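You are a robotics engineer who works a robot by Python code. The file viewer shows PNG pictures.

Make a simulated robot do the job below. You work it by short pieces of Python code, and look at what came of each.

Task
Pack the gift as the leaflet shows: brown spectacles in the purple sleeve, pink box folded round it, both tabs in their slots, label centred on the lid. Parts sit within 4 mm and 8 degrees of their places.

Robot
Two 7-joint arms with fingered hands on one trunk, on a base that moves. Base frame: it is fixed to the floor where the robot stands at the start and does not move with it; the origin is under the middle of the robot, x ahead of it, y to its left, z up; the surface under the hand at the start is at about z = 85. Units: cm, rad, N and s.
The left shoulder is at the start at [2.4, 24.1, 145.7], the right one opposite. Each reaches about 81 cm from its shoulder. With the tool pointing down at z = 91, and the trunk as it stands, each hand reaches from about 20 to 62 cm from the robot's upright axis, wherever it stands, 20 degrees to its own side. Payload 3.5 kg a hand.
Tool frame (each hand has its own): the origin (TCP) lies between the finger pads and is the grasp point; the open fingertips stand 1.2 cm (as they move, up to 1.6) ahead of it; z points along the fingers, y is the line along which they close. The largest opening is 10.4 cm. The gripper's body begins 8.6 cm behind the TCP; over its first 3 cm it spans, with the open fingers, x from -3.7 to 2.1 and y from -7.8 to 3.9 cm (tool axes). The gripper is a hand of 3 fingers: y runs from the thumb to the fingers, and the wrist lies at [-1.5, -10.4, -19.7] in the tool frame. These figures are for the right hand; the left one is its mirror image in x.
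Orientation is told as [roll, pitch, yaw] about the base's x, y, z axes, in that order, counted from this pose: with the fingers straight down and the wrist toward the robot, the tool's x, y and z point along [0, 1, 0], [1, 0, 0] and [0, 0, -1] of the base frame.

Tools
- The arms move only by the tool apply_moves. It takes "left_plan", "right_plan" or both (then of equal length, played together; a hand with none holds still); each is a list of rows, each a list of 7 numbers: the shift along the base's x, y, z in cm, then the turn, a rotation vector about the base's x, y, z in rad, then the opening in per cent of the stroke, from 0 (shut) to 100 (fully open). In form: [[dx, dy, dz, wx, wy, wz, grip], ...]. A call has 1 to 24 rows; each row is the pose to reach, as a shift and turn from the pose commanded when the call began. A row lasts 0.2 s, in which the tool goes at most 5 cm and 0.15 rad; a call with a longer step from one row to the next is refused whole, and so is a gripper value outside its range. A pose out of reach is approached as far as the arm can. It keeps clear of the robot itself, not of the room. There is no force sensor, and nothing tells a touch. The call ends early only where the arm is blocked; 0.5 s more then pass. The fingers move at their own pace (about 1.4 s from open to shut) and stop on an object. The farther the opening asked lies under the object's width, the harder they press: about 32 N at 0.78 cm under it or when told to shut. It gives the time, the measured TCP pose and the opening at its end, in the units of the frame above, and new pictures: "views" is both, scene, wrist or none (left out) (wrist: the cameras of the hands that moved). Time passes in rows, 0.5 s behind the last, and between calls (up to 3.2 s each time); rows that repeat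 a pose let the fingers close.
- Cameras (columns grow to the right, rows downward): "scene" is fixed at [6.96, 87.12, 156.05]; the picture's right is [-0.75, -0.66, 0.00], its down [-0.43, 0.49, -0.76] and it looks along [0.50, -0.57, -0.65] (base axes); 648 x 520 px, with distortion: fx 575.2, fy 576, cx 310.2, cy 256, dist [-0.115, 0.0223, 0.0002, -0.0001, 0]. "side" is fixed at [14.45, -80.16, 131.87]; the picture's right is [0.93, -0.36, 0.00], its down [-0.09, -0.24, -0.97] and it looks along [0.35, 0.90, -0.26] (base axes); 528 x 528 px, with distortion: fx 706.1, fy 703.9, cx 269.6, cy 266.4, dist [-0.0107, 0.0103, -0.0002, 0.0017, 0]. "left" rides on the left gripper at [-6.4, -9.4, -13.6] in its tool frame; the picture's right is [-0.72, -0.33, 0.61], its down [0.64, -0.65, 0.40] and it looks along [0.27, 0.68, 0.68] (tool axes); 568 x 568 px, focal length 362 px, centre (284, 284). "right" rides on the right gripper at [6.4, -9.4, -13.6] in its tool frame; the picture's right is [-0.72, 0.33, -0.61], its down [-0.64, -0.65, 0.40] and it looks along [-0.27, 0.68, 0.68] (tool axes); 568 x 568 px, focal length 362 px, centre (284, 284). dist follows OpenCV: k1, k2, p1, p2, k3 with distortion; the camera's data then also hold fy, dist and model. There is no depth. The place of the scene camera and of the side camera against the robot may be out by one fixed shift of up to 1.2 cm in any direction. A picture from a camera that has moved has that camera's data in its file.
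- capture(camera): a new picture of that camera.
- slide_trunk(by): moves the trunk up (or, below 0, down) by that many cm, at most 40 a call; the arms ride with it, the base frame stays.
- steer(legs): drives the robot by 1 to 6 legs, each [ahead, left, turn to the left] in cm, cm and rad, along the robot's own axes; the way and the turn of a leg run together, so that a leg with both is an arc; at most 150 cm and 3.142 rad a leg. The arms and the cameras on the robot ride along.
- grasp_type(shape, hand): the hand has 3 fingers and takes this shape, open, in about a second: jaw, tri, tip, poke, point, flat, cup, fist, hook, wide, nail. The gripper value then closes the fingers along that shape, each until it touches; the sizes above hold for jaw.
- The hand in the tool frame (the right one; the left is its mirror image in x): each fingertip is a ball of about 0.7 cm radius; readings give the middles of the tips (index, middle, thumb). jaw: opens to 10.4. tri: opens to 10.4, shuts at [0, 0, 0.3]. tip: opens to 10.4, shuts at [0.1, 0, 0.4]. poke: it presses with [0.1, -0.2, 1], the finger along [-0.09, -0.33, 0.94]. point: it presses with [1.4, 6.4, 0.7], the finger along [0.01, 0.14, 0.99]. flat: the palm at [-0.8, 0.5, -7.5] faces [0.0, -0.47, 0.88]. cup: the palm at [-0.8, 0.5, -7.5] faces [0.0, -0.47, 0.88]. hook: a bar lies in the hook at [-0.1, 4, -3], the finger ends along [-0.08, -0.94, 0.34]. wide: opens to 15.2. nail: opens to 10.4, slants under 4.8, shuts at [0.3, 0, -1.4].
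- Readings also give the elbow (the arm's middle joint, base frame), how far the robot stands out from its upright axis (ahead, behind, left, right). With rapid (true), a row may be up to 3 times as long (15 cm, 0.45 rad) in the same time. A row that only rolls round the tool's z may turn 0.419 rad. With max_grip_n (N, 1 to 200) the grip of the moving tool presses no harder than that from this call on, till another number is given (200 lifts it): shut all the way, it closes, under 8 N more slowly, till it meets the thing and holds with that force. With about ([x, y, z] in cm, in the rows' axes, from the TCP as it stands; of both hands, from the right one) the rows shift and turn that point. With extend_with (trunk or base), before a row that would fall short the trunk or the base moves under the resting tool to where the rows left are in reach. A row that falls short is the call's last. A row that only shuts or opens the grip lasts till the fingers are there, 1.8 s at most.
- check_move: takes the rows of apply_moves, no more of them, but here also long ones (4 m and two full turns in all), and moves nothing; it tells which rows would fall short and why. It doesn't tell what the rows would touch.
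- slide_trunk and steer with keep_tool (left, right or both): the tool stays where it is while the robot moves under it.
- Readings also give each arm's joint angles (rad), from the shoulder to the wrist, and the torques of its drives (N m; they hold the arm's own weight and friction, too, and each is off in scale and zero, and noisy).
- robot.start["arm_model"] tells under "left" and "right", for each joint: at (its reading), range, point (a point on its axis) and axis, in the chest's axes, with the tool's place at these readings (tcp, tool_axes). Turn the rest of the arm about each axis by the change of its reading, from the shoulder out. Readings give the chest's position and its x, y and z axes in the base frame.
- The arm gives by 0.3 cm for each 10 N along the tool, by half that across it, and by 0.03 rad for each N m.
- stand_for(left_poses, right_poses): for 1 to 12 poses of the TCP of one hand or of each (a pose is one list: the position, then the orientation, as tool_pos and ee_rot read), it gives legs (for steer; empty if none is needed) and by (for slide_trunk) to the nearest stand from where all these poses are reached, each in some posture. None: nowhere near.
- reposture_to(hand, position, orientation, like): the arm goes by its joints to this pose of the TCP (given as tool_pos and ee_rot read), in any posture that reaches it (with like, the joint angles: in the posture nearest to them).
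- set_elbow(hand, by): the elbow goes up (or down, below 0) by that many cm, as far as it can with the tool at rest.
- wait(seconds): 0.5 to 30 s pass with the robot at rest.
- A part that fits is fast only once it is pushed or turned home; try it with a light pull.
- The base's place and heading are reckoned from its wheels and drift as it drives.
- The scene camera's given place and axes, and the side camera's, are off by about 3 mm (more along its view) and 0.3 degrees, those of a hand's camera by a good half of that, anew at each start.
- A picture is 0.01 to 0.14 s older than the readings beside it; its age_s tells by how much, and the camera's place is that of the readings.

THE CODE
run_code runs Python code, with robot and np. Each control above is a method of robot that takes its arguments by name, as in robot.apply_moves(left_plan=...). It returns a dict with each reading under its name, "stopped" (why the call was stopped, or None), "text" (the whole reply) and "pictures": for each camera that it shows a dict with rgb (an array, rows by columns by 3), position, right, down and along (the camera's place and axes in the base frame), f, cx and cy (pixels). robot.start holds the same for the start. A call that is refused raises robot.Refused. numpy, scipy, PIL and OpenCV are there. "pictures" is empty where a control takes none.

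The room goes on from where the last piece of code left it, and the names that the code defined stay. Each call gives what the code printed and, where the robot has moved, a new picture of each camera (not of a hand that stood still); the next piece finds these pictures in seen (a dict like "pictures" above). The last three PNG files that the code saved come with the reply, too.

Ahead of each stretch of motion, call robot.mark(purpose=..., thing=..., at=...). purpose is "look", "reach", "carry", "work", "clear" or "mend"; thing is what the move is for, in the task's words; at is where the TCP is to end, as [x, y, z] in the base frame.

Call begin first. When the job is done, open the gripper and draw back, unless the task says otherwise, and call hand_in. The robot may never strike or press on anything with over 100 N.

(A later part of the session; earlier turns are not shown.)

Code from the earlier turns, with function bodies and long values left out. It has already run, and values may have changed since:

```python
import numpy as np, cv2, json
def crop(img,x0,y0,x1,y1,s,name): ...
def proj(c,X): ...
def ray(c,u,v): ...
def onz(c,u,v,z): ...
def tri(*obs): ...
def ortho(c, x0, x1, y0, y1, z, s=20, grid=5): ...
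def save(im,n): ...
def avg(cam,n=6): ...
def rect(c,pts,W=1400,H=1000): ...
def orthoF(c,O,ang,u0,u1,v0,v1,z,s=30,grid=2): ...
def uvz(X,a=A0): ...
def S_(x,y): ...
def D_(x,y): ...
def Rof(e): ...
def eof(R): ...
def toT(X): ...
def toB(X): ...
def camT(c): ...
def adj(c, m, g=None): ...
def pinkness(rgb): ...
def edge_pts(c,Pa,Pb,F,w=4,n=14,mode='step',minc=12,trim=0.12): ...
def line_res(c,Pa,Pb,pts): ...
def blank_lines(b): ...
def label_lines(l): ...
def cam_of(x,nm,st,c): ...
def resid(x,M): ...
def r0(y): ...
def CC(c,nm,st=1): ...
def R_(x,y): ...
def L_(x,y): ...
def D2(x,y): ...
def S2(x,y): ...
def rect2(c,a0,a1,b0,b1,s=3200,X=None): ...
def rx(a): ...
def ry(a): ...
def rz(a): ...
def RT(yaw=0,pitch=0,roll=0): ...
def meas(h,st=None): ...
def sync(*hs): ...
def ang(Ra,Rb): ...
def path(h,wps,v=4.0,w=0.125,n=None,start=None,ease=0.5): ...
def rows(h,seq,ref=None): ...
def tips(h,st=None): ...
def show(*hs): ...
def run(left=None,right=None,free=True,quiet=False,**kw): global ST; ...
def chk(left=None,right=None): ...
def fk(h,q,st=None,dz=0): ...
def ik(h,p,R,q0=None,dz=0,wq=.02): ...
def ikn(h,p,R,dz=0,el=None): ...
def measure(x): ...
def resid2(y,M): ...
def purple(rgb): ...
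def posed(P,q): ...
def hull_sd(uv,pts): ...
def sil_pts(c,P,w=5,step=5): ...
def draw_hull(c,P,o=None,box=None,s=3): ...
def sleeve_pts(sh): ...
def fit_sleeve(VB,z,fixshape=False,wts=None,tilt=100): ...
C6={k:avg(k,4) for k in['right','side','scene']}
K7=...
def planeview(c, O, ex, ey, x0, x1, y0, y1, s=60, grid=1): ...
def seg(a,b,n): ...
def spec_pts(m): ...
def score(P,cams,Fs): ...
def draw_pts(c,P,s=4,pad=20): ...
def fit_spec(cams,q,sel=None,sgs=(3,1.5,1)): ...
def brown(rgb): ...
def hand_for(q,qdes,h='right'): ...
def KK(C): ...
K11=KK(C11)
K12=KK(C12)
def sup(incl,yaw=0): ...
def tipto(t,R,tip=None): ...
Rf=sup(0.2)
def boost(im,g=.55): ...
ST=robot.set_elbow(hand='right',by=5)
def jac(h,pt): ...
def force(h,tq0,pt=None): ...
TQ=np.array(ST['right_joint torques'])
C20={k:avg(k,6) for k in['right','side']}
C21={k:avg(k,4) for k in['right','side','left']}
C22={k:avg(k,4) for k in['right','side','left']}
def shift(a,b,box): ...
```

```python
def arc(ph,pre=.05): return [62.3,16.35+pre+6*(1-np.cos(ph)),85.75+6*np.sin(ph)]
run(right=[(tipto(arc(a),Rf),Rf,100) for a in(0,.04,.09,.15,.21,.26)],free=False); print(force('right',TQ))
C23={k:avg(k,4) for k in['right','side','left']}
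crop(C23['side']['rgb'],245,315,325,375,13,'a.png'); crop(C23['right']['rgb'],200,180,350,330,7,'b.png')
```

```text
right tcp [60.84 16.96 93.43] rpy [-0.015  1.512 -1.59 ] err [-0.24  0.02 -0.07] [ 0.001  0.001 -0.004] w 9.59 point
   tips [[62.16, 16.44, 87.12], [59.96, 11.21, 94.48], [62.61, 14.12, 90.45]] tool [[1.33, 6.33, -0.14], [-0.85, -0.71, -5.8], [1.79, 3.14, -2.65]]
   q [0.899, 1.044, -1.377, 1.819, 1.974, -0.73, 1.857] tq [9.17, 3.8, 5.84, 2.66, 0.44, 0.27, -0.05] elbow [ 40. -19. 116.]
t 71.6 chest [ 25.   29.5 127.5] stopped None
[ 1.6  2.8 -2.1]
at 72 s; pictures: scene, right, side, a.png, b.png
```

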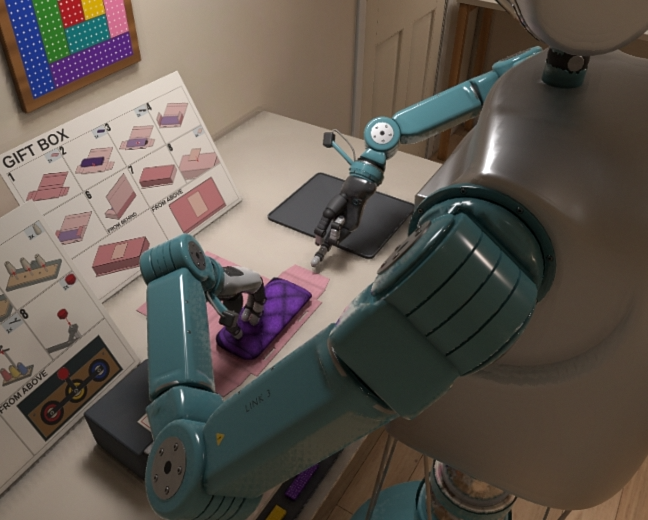

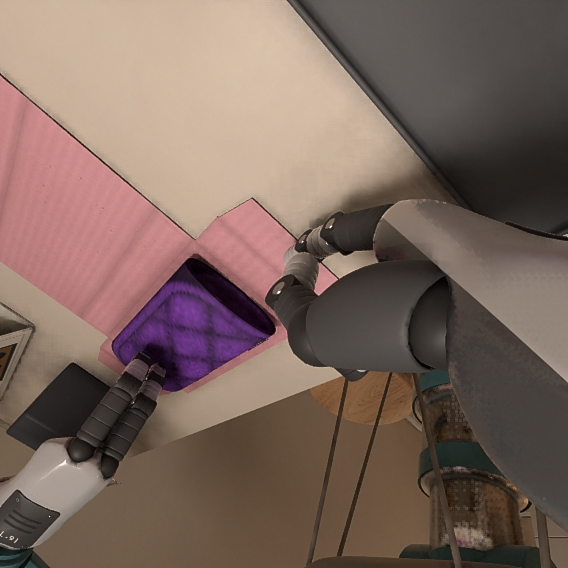

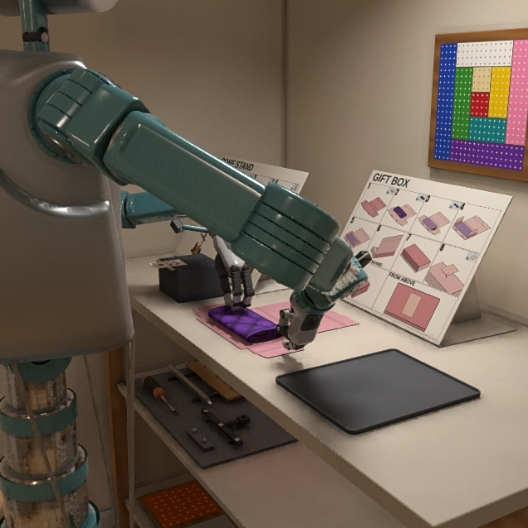

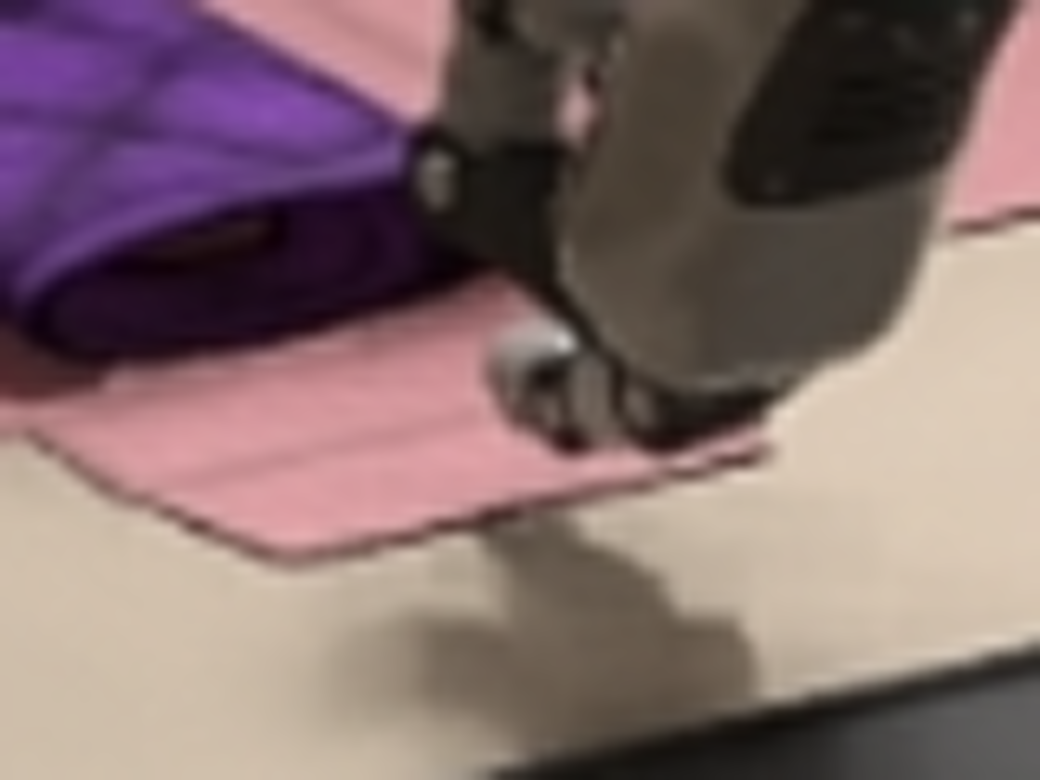

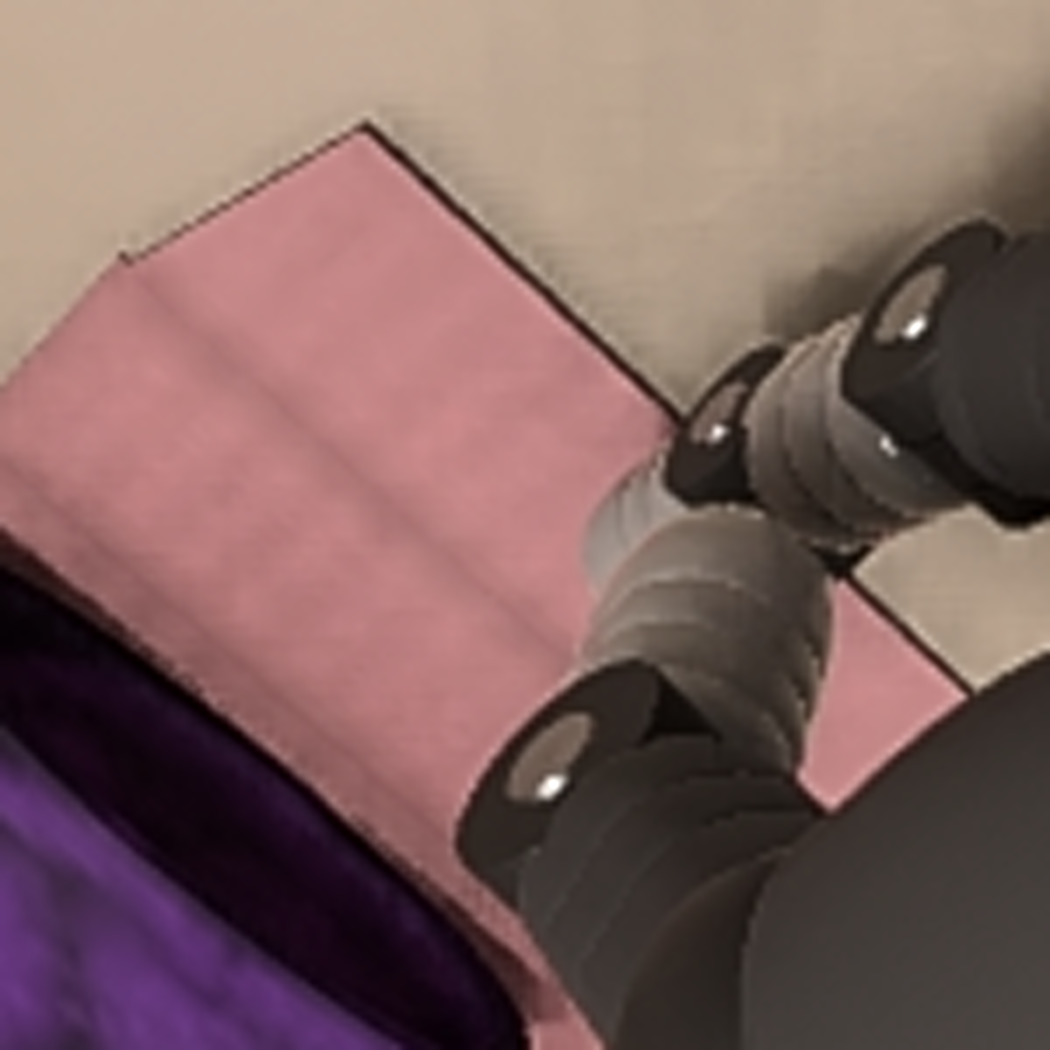

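```python
ims=[planeview(K11['left'],[0,11.75,0],[1,0,0],[0,0,1],56.5,68.5,84.8,88.8,110,.5),planeview(K12['left'],[0,16.07,0],[1,0,0],[0,0,1],56.5,68.5,84.8,88.8,110,.5)]
save(boost(np.vstack(ims),.7),'a.png')
ims=[planeview(K12['left'],[0,14.5,0],[1,0,0],[0,0,1],60,66,87.5,92,110,.5),planeview(K7['left'],[0,-5.2,0],[1,0,0],[0,0,1],55,61,92,96.5,110,.5)]
save(boost(np.hstack(ims),.7),'b.png')
crop(boost(C6['right']['rgb'],.7),185,440,255,520,14,'c.png')
```

```text
at 72 s; pictures: a.png, b.png, c.png
```

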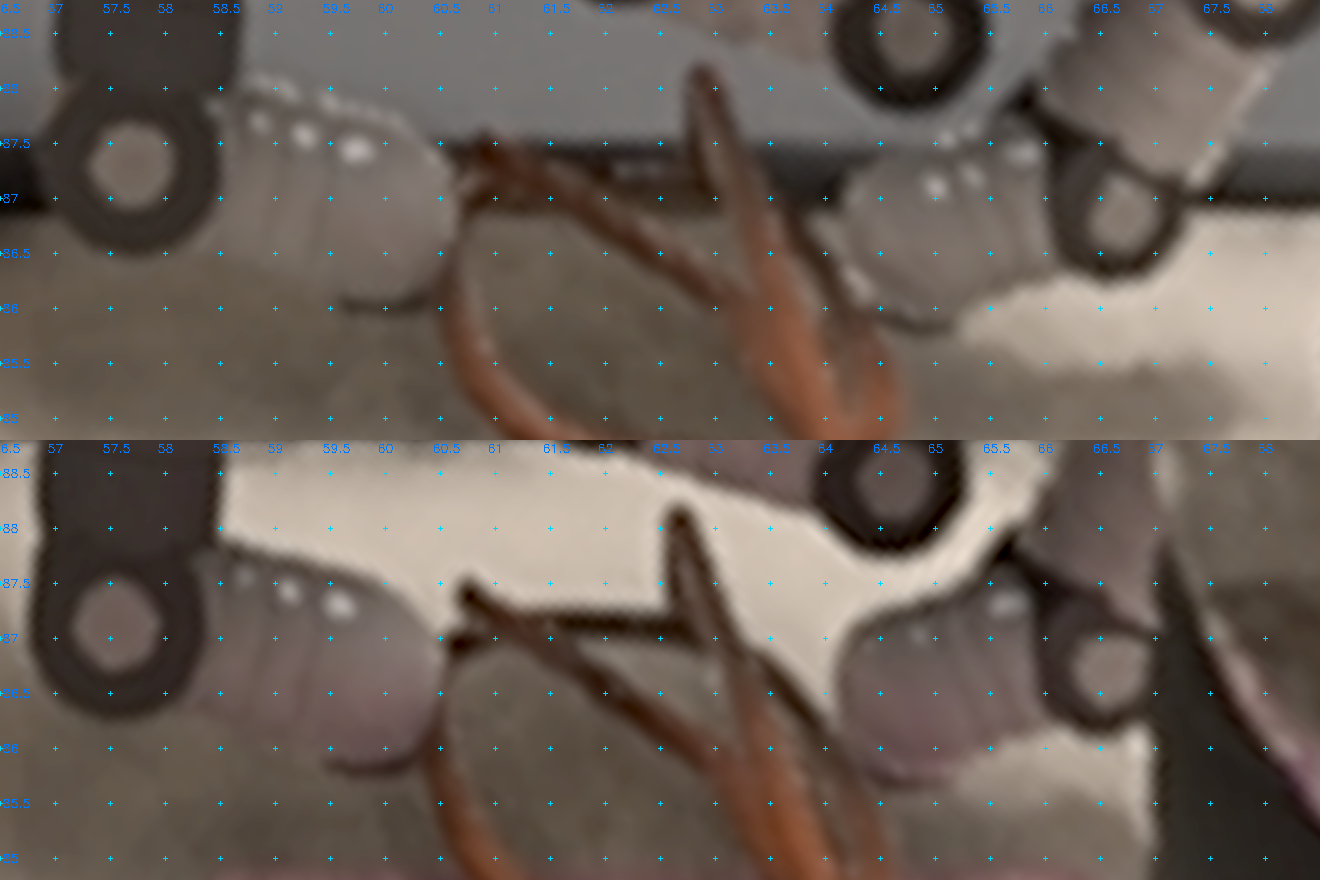

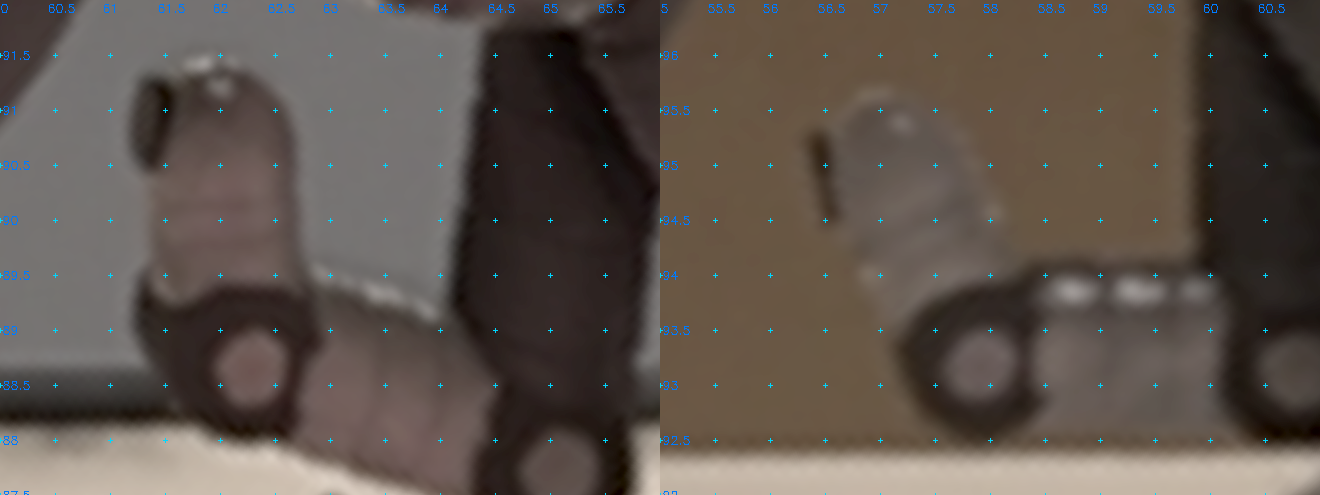

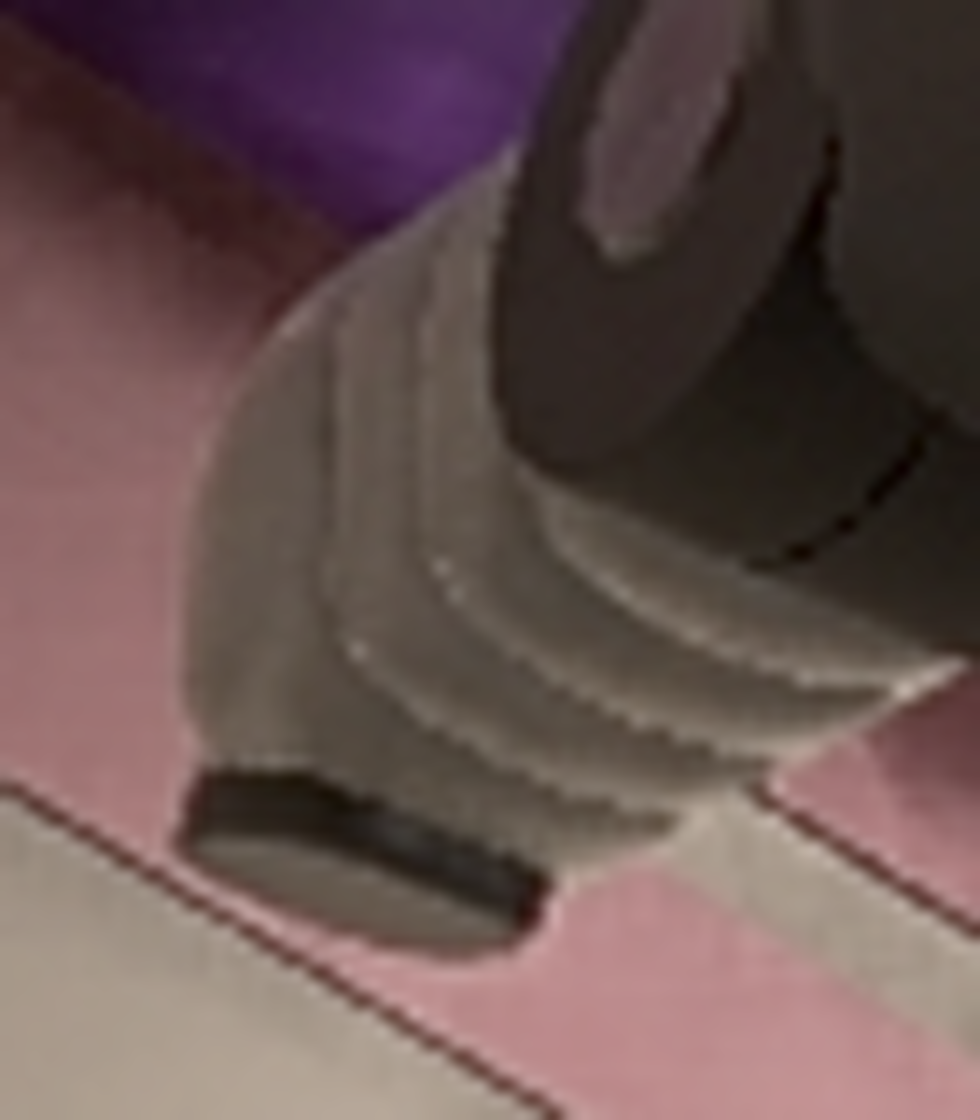

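```python
robot.mark(purpose='mend',thing='pink box, right side flap',at=toB(tipto([62.3,16.6,86.2],Rf)).tolist())
Rf=sup(0.18); TIP=np.array([1.33,6.28,-0.08])
sr=[(tipto(t,Rf),Rf,100) for t in([62.3,16.0,86.9],[62.3,15.6,86.2],[62.3,15.55,85.75],[62.3,15.65,85.58],[62.3,15.9,85.58],[62.3,16.15,85.58],[62.3,16.3,85.58])]
run(right=sr,free=False); print(force('right',TQ))
Ca={k:avg(k,4) for k in['right','side']}
sr=[(tipto(t,Rf),Rf,100) for t in([62.3,16.42,85.7],[62.3,16.52,85.85],[62.3,16.6,86.0],[62.3,16.66,86.15])]
run(right=sr,free=False); print(force('right',TQ))
Cb={k:avg(k,4) for k in['right','side']}
def two(Ca,Cb,k,box,s): 
    x0,y0,x1,y1=box; return np.hstack([cv2.resize(C[k]['rgb'][y0:y1,x0:x1],None,fx=s,fy=s,interpolation=cv2.INTER_CUBIC) for C in(Ca,Cb)])
save(two(Ca,Cb,'side',(245,320,315,370),11),'a.png'); save(two(Ca,Cb,'right',(200,185,340,320),5.5),'b.png')
```

```text
right tcp [60.95 16.49 91.69] rpy [-0.014  1.523 -1.59 ] err [-0.02 -0.14 -0.16] [-0.008  0.001 -0.005] w 9.59 point
   tips [[62.23, 16.29, 85.57], [60.07, 10.73, 92.68], [62.72, 13.68, 88.68]] tool [[1.29, 6.12, 0.1], [-0.85, -0.71, -5.8], [1.79, 3.14, -2.65]]
   q [0.852, 1.023, -1.363, 1.761, 2.011, -0.726, 1.775] tq [8.37, 3.43, 4.03, 2.61, 0.25, 0.09, 0.02] elbow [ 40. -19. 115.]
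t 73.5 chest [ 24.9  29.5 127.5] stopped None
[ 1.3  4.  -5.3]
right tcp [60.98 16.84 92.39] rpy [-0.112  1.519 -1.686] err [ 0.01 -0.15 -0.03] [-0.011  0.006 -0.003] w 0.0 point
   tips [[62.31, 16.47, 85.75], [60.12, 11.08, 93.4], [62.74, 14.02, 89.38]] tool [[1.37, 6.64, -0.02], [-0.85, -0.71, -5.8], [1.79, 3.14, -2.65]]
   q [0.867, 1.026, -1.368, 1.78, 1.995, -0.728, 1.812] tq [9.61, 3.67, 5.53, 3.2, 0.47, 0.37, -0.04] elbow [ 40. -19. 115.]
t 74.7 chest [ 24.9  29.5 127.5] stopped None
[ 1.6  3.2 -1.7]
at 75 s; pictures: scene, right, side, a.png, b.png
```

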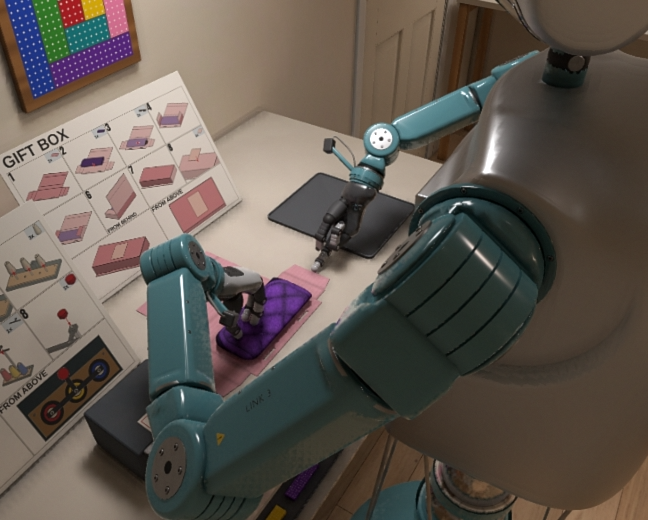

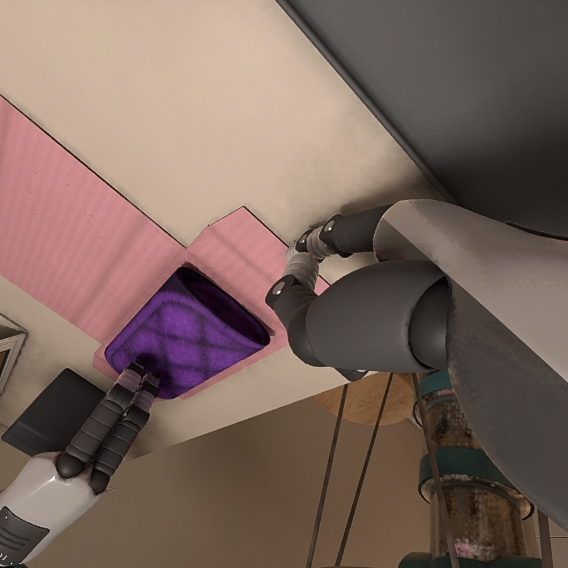

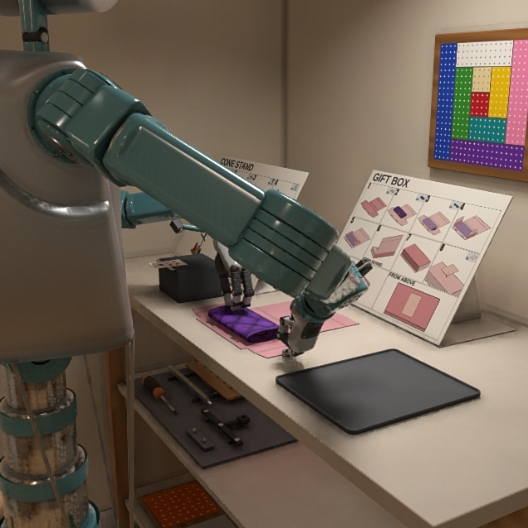

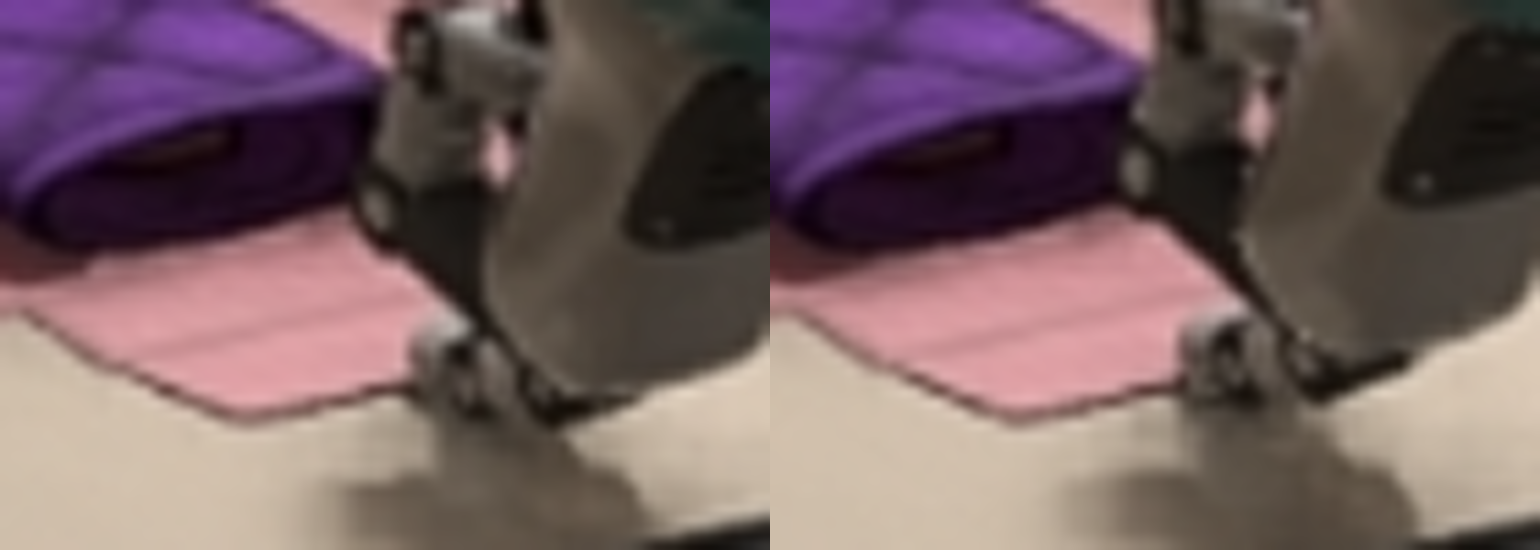

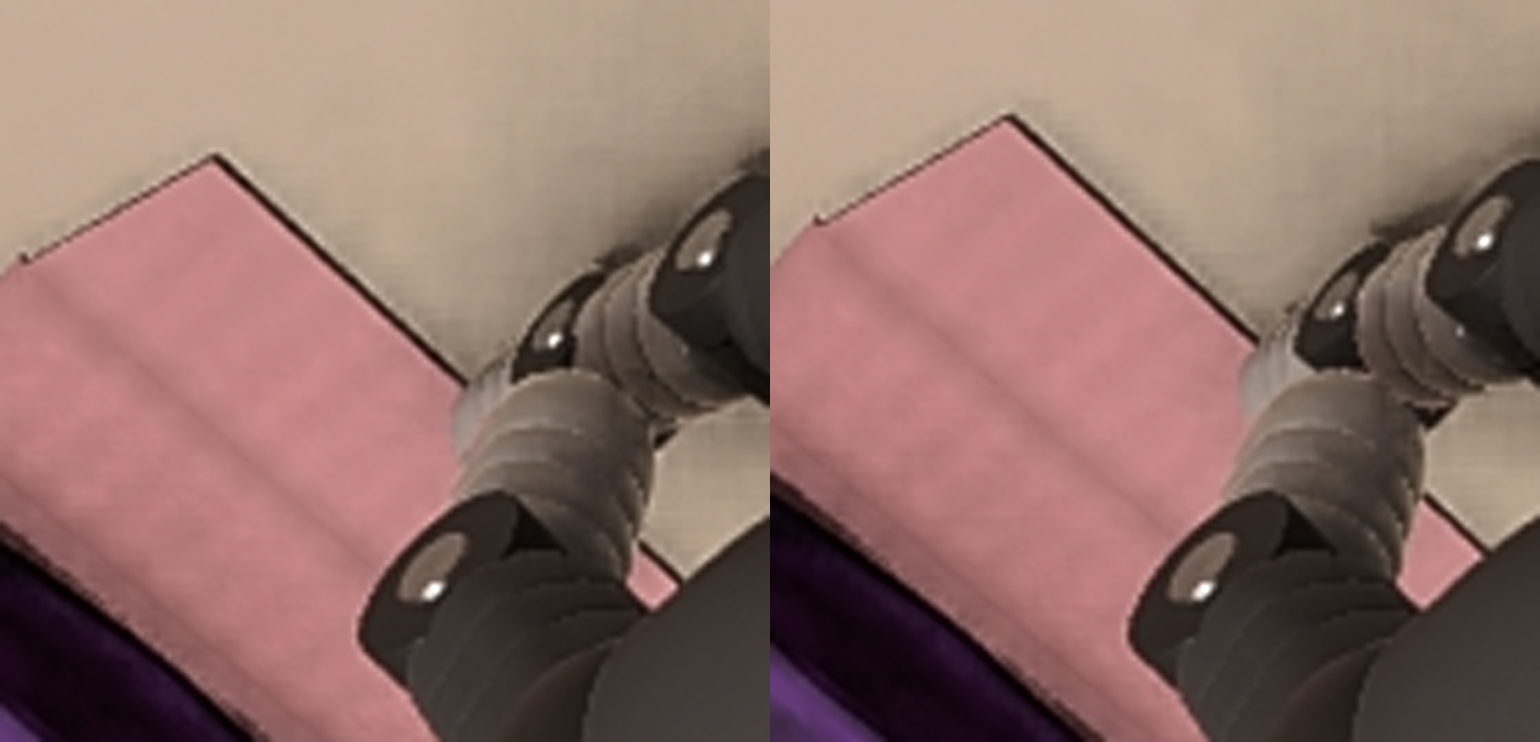

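```python
sr=[(tipto(t,Rf),Rf,100) for t in([62.3,16.7,86.35],[62.3,16.74,86.55],[62.3,16.78,86.75])]
run(right=sr,free=False); print(force('right',TQ))
Ca=Cb; Cb={k:avg(k,4) for k in['right','side']}
save(two(Ca,Cb,'side',(245,320,315,370),11),'a.png'); save(two(Ca,Cb,'right',(200,185,340,320),5.5),'b.png')
```

```text
right tcp [61.11 16.74 92.9 ] rpy [-0.066  1.518 -1.643] err [ 0.14 -0.37 -0.12] [-0.013  0.004 -0.006] w 9.6 point
   tips [[62.45, 16.25, 86.55], [60.22, 10.99, 93.92], [62.87, 13.91, 89.9]] tool [[1.37, 6.36, -0.14], [-0.85, -0.71, -5.8], [1.79, 3.14, -2.65]]
   q [0.878, 1.035, -1.367, 1.799, 1.984, -0.73, 1.834] tq [9.59, 2.57, 6.04, 4.26, 0.81, 0.39, -0.07] elbow [ 40. -19. 115.]
t 75.7 chest [ 25.   29.5 127.6] stopped None
[ 1.2  5.1 -0.5]
at 76 s; pictures: scene, right, side, a.png, b.png
```

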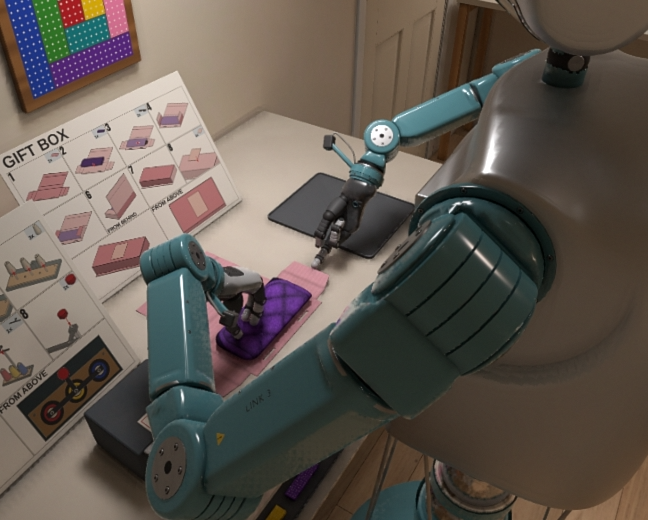

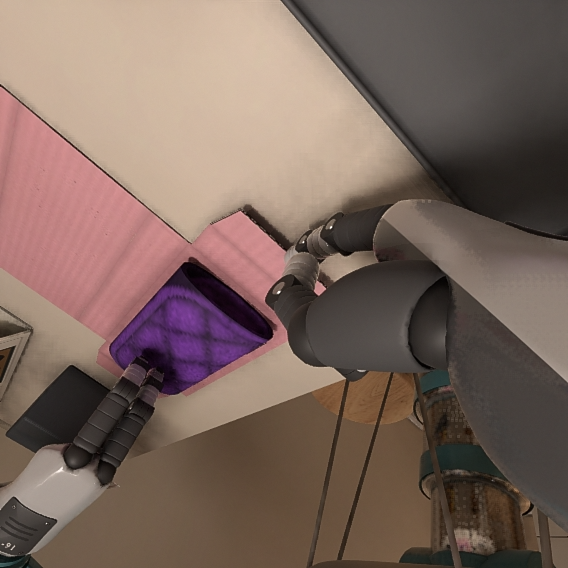

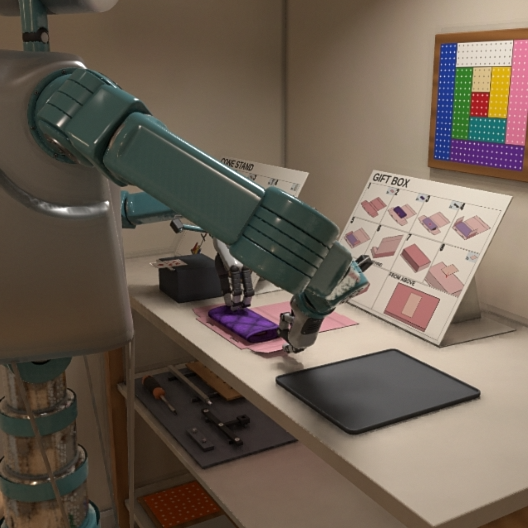

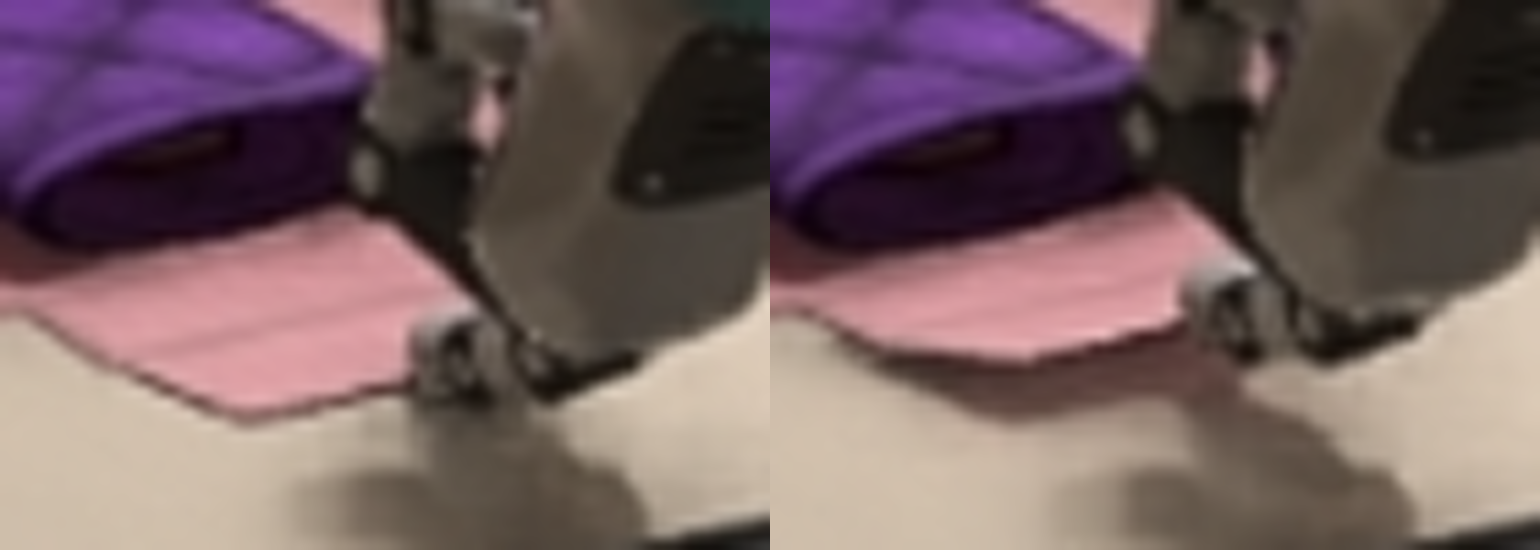

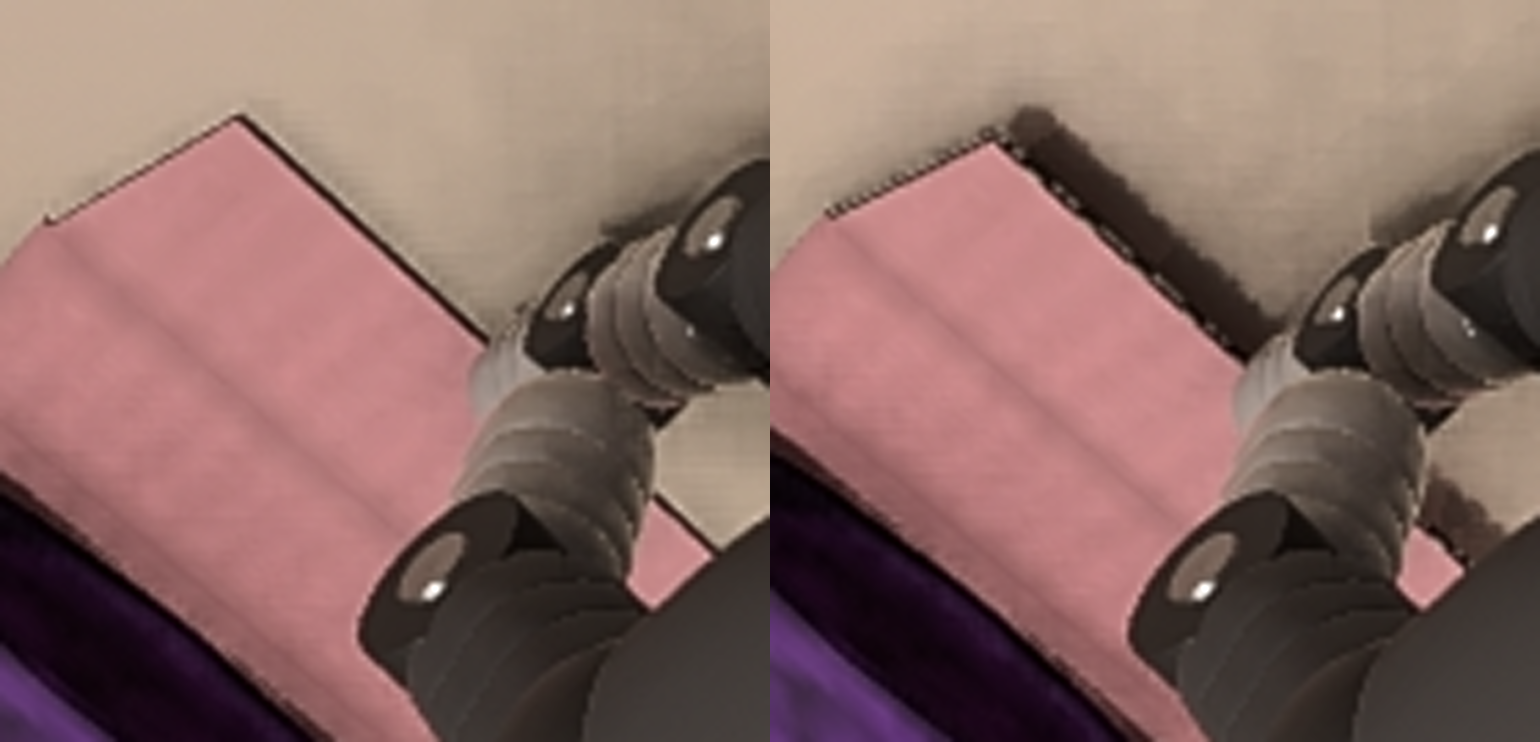

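```python
robot.mark(purpose='work',thing='pink box, right side wall',at=toB(tipto([62.3,17.6,89],Rf)).tolist())
def r2(a,v): return np.array([v[0]*np.cos(a)-v[1]*np.sin(a),v[0]*np.sin(a)+v[1]*np.cos(a)])
def lift_pose(ph,ph0=.15):
    e=np.array([22.5-6*np.cos(ph),85.1+6*np.sin(ph)]); d=(ph-ph0)
    t=e+r2(.6*d,[-.42,.62])+r2(-.6*d,[.63,.13]); R=sup(0.18-.6*d)
    return tipto([62.3,*t],R),R,100
sr=[lift_pose(a) for a in(.19,.24,.3,.37,.44,.51,.57,.62)]
run(right=sr,free=False); print(force('right',TQ))
Ca=Cb; Cb={k:avg(k,4) for k in['right','side']}
save(two(Ca,Cb,'side',(235,305,315,370),10),'a.png'); save(two(Ca,Cb,'right',(170,170,340,340),4.5),'b.png')
```

```text
right tcp [61.02 16.14 95.12] rpy [-3.124  1.334  1.585] err [ 0.05 -0.11 -0.01] [-0.005  0.004 -0.003] w 0.03 point
   tips [[62.46, 17.68, 88.97], [60.15, 10.34, 94.45], [62.79, 14.3, 91.44]] tool [[1.46, 6.33, 0.06], [-0.85, -0.71, -5.8], [1.79, 3.14, -2.65]]
   q [0.686, 1.002, -1.189, 1.641, 2.407, -0.843, 1.382] tq [8.09, 6.08, 5.82, 3.12, 0.65, -0.2, -0.07] elbow [ 38. -19. 113.]
t 77.8 chest [ 24.8  29.6 127.7] stopped None
[-1.6 -1.6  1.1]
at 78 s; pictures: scene, right, side, a.png, b.png
```

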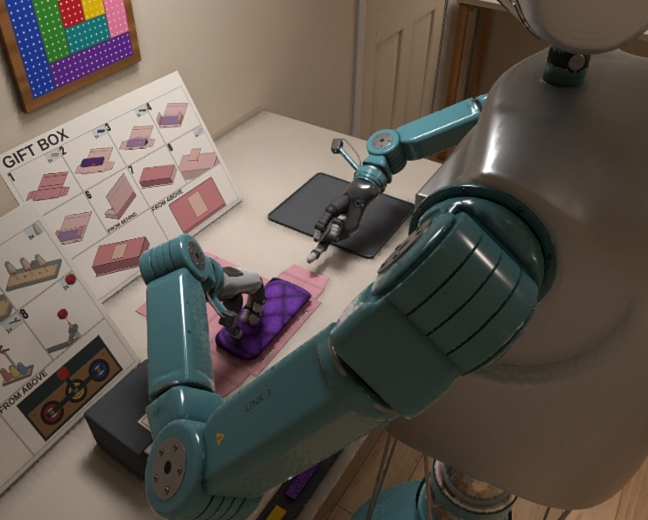

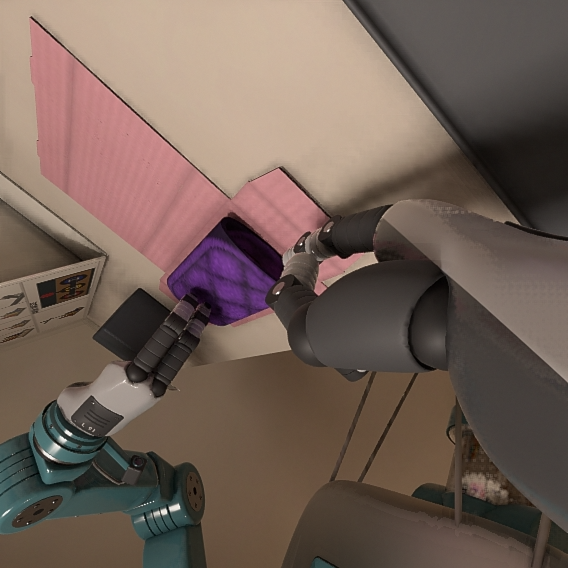

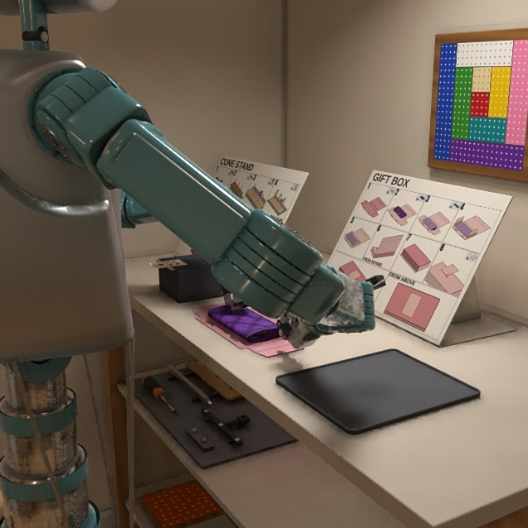

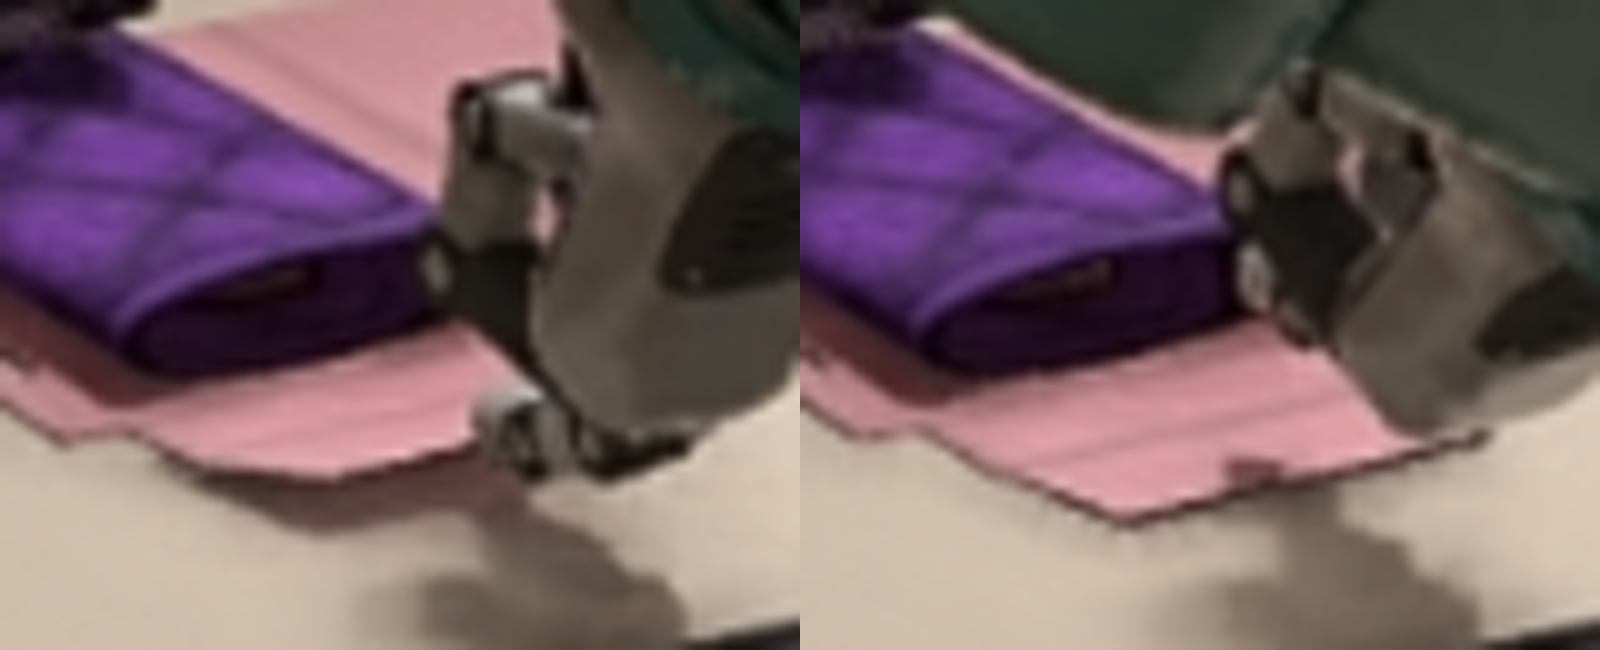

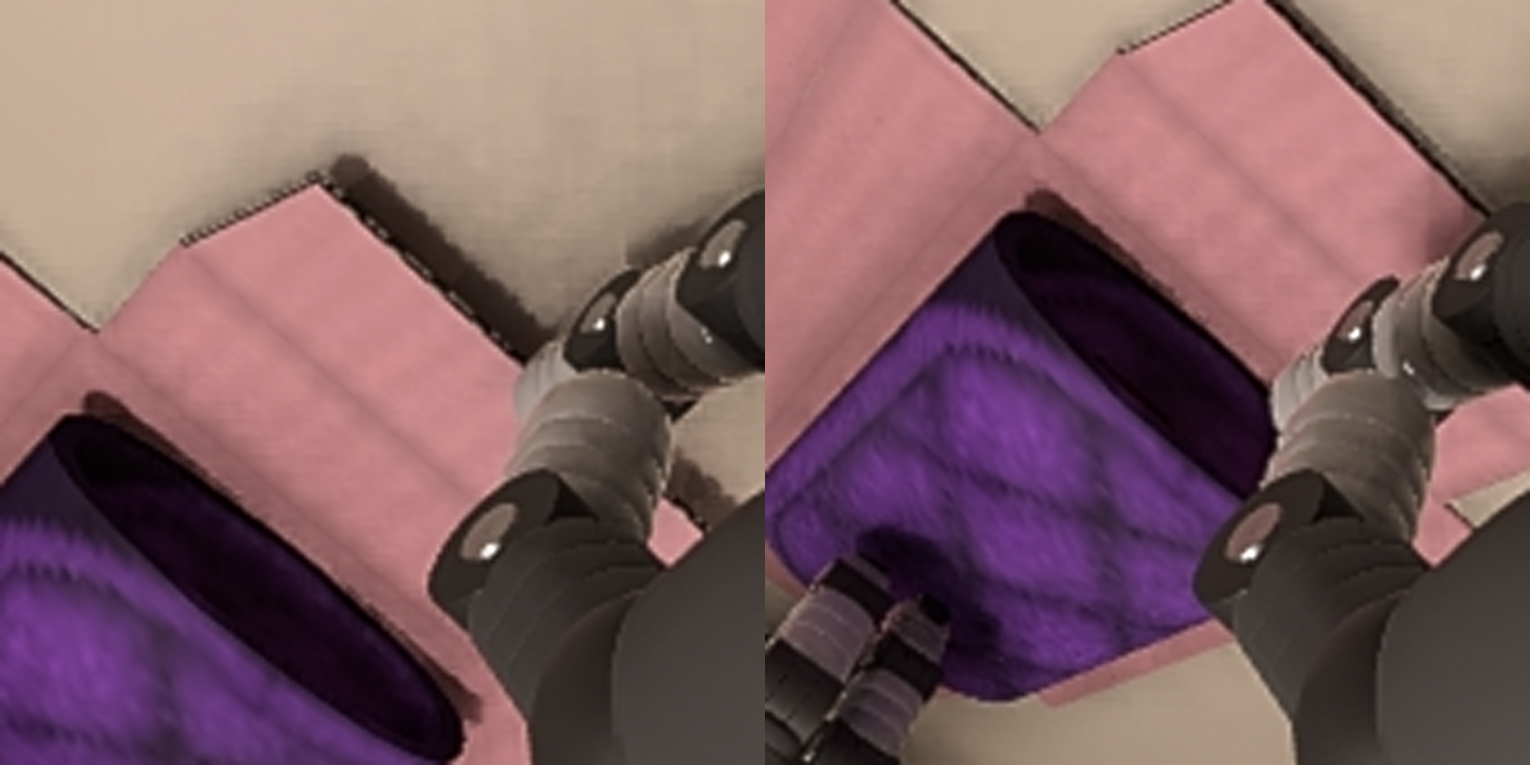

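```python
robot.mark(purpose='mend',thing='pink box, right side wall',at=toB(tipto([62.3,18.3,89.7],sup(.9))).tolist())
sync('right')
sr=path('right',[(tipto([62.3,15.9,87.4],sup(.1)),sup(.1),100,1.5),(tipto([62.3,15.4,86.0],Rf),Rf,100,1)])
sr+=[(tipto(t,Rf),Rf,100) for t in([62.3,15.45,85.65],[62.3,15.65,85.56],[62.3,15.9,85.56],[62.3,16.15,85.56],[62.3,16.35,85.58])]
run(right=sr,free=False); print(force('right',TQ))
def lift_pose(ph,pre=.52):
    e=np.array([22.5-6*np.cos(ph),85.12+6*np.sin(ph)]); t=e+r2(-ph,[-.42+pre,.68]); R=sup(0.18+ph)
    return tipto([62.3,*t],R),R,100
sr=[lift_pose(a,pr) for a,pr in((-.01,.35),(.02,.42),(.06,.48),(.11,.52),(.17,.52),(.24,.52),(.31,.52),(.38,.52))]
run(right=sr,free=False); print(force('right',TQ))
Ca=Cb; Cb={k:avg(k,4) for k in['right','side']}
save(two(Ca,Cb,'side',(235,305,315,370),10),'a.png'); save(two(Ca,Cb,'right',(170,170,340,340),4.5),'b.png')
```

```text
right tcp [60.87 16.64 91.8 ] rpy [ 0.037  1.527 -1.535] err [-0.1  -0.04 -0.05] [-0.004 -0.002 -0.001] w 9.58 point
   tips [[62.13, 16.32, 85.61], [60.01, 10.88, 92.76], [62.66, 13.85, 88.78]] tool [[1.25, 6.2, -0.05], [-0.85, -0.71, -5.8], [1.79, 3.14, -2.65]]
   q [0.853, 1.021, -1.368, 1.759, 2.018, -0.724, 1.766] tq [8.18, 3.98, 4.71, 2.67, 0.23, 0.07, 0.04] elbow [ 40. -19. 115.]
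t 80.1 chest [ 24.8  29.5 127.7] stopped None
[ 1.   2.9 -4.2]
right tcp [60.74 20.03 93.67] rpy [ 0.001  1.151 -1.571] err [-0.23  0.12  0.03] [ 0.    -0.    -0.001] w 9.58 point
   tips [[62.13, 17.63, 88.14], [59.89, 15.02, 96.68], [62.53, 16.33, 91.88]] tool [[1.39, 6.03, 0.07], [-0.85, -0.71, -5.8], [1.79, 3.14, -2.65]]
   q [1.185, 0.92, -1.573, 1.998, 1.422, -0.911, 2.576] tq [10.74, 1.86, 6.21, 2.41, 0.07, 0.23, 0.04] elbow [ 45. -17. 118.]
t 82.2 chest [ 24.8  29.5 127.6] stopped None
[ 2.7  3.5 -2.1]
at 82 s; pictures: scene, right, left, side, a.png, b.png
```

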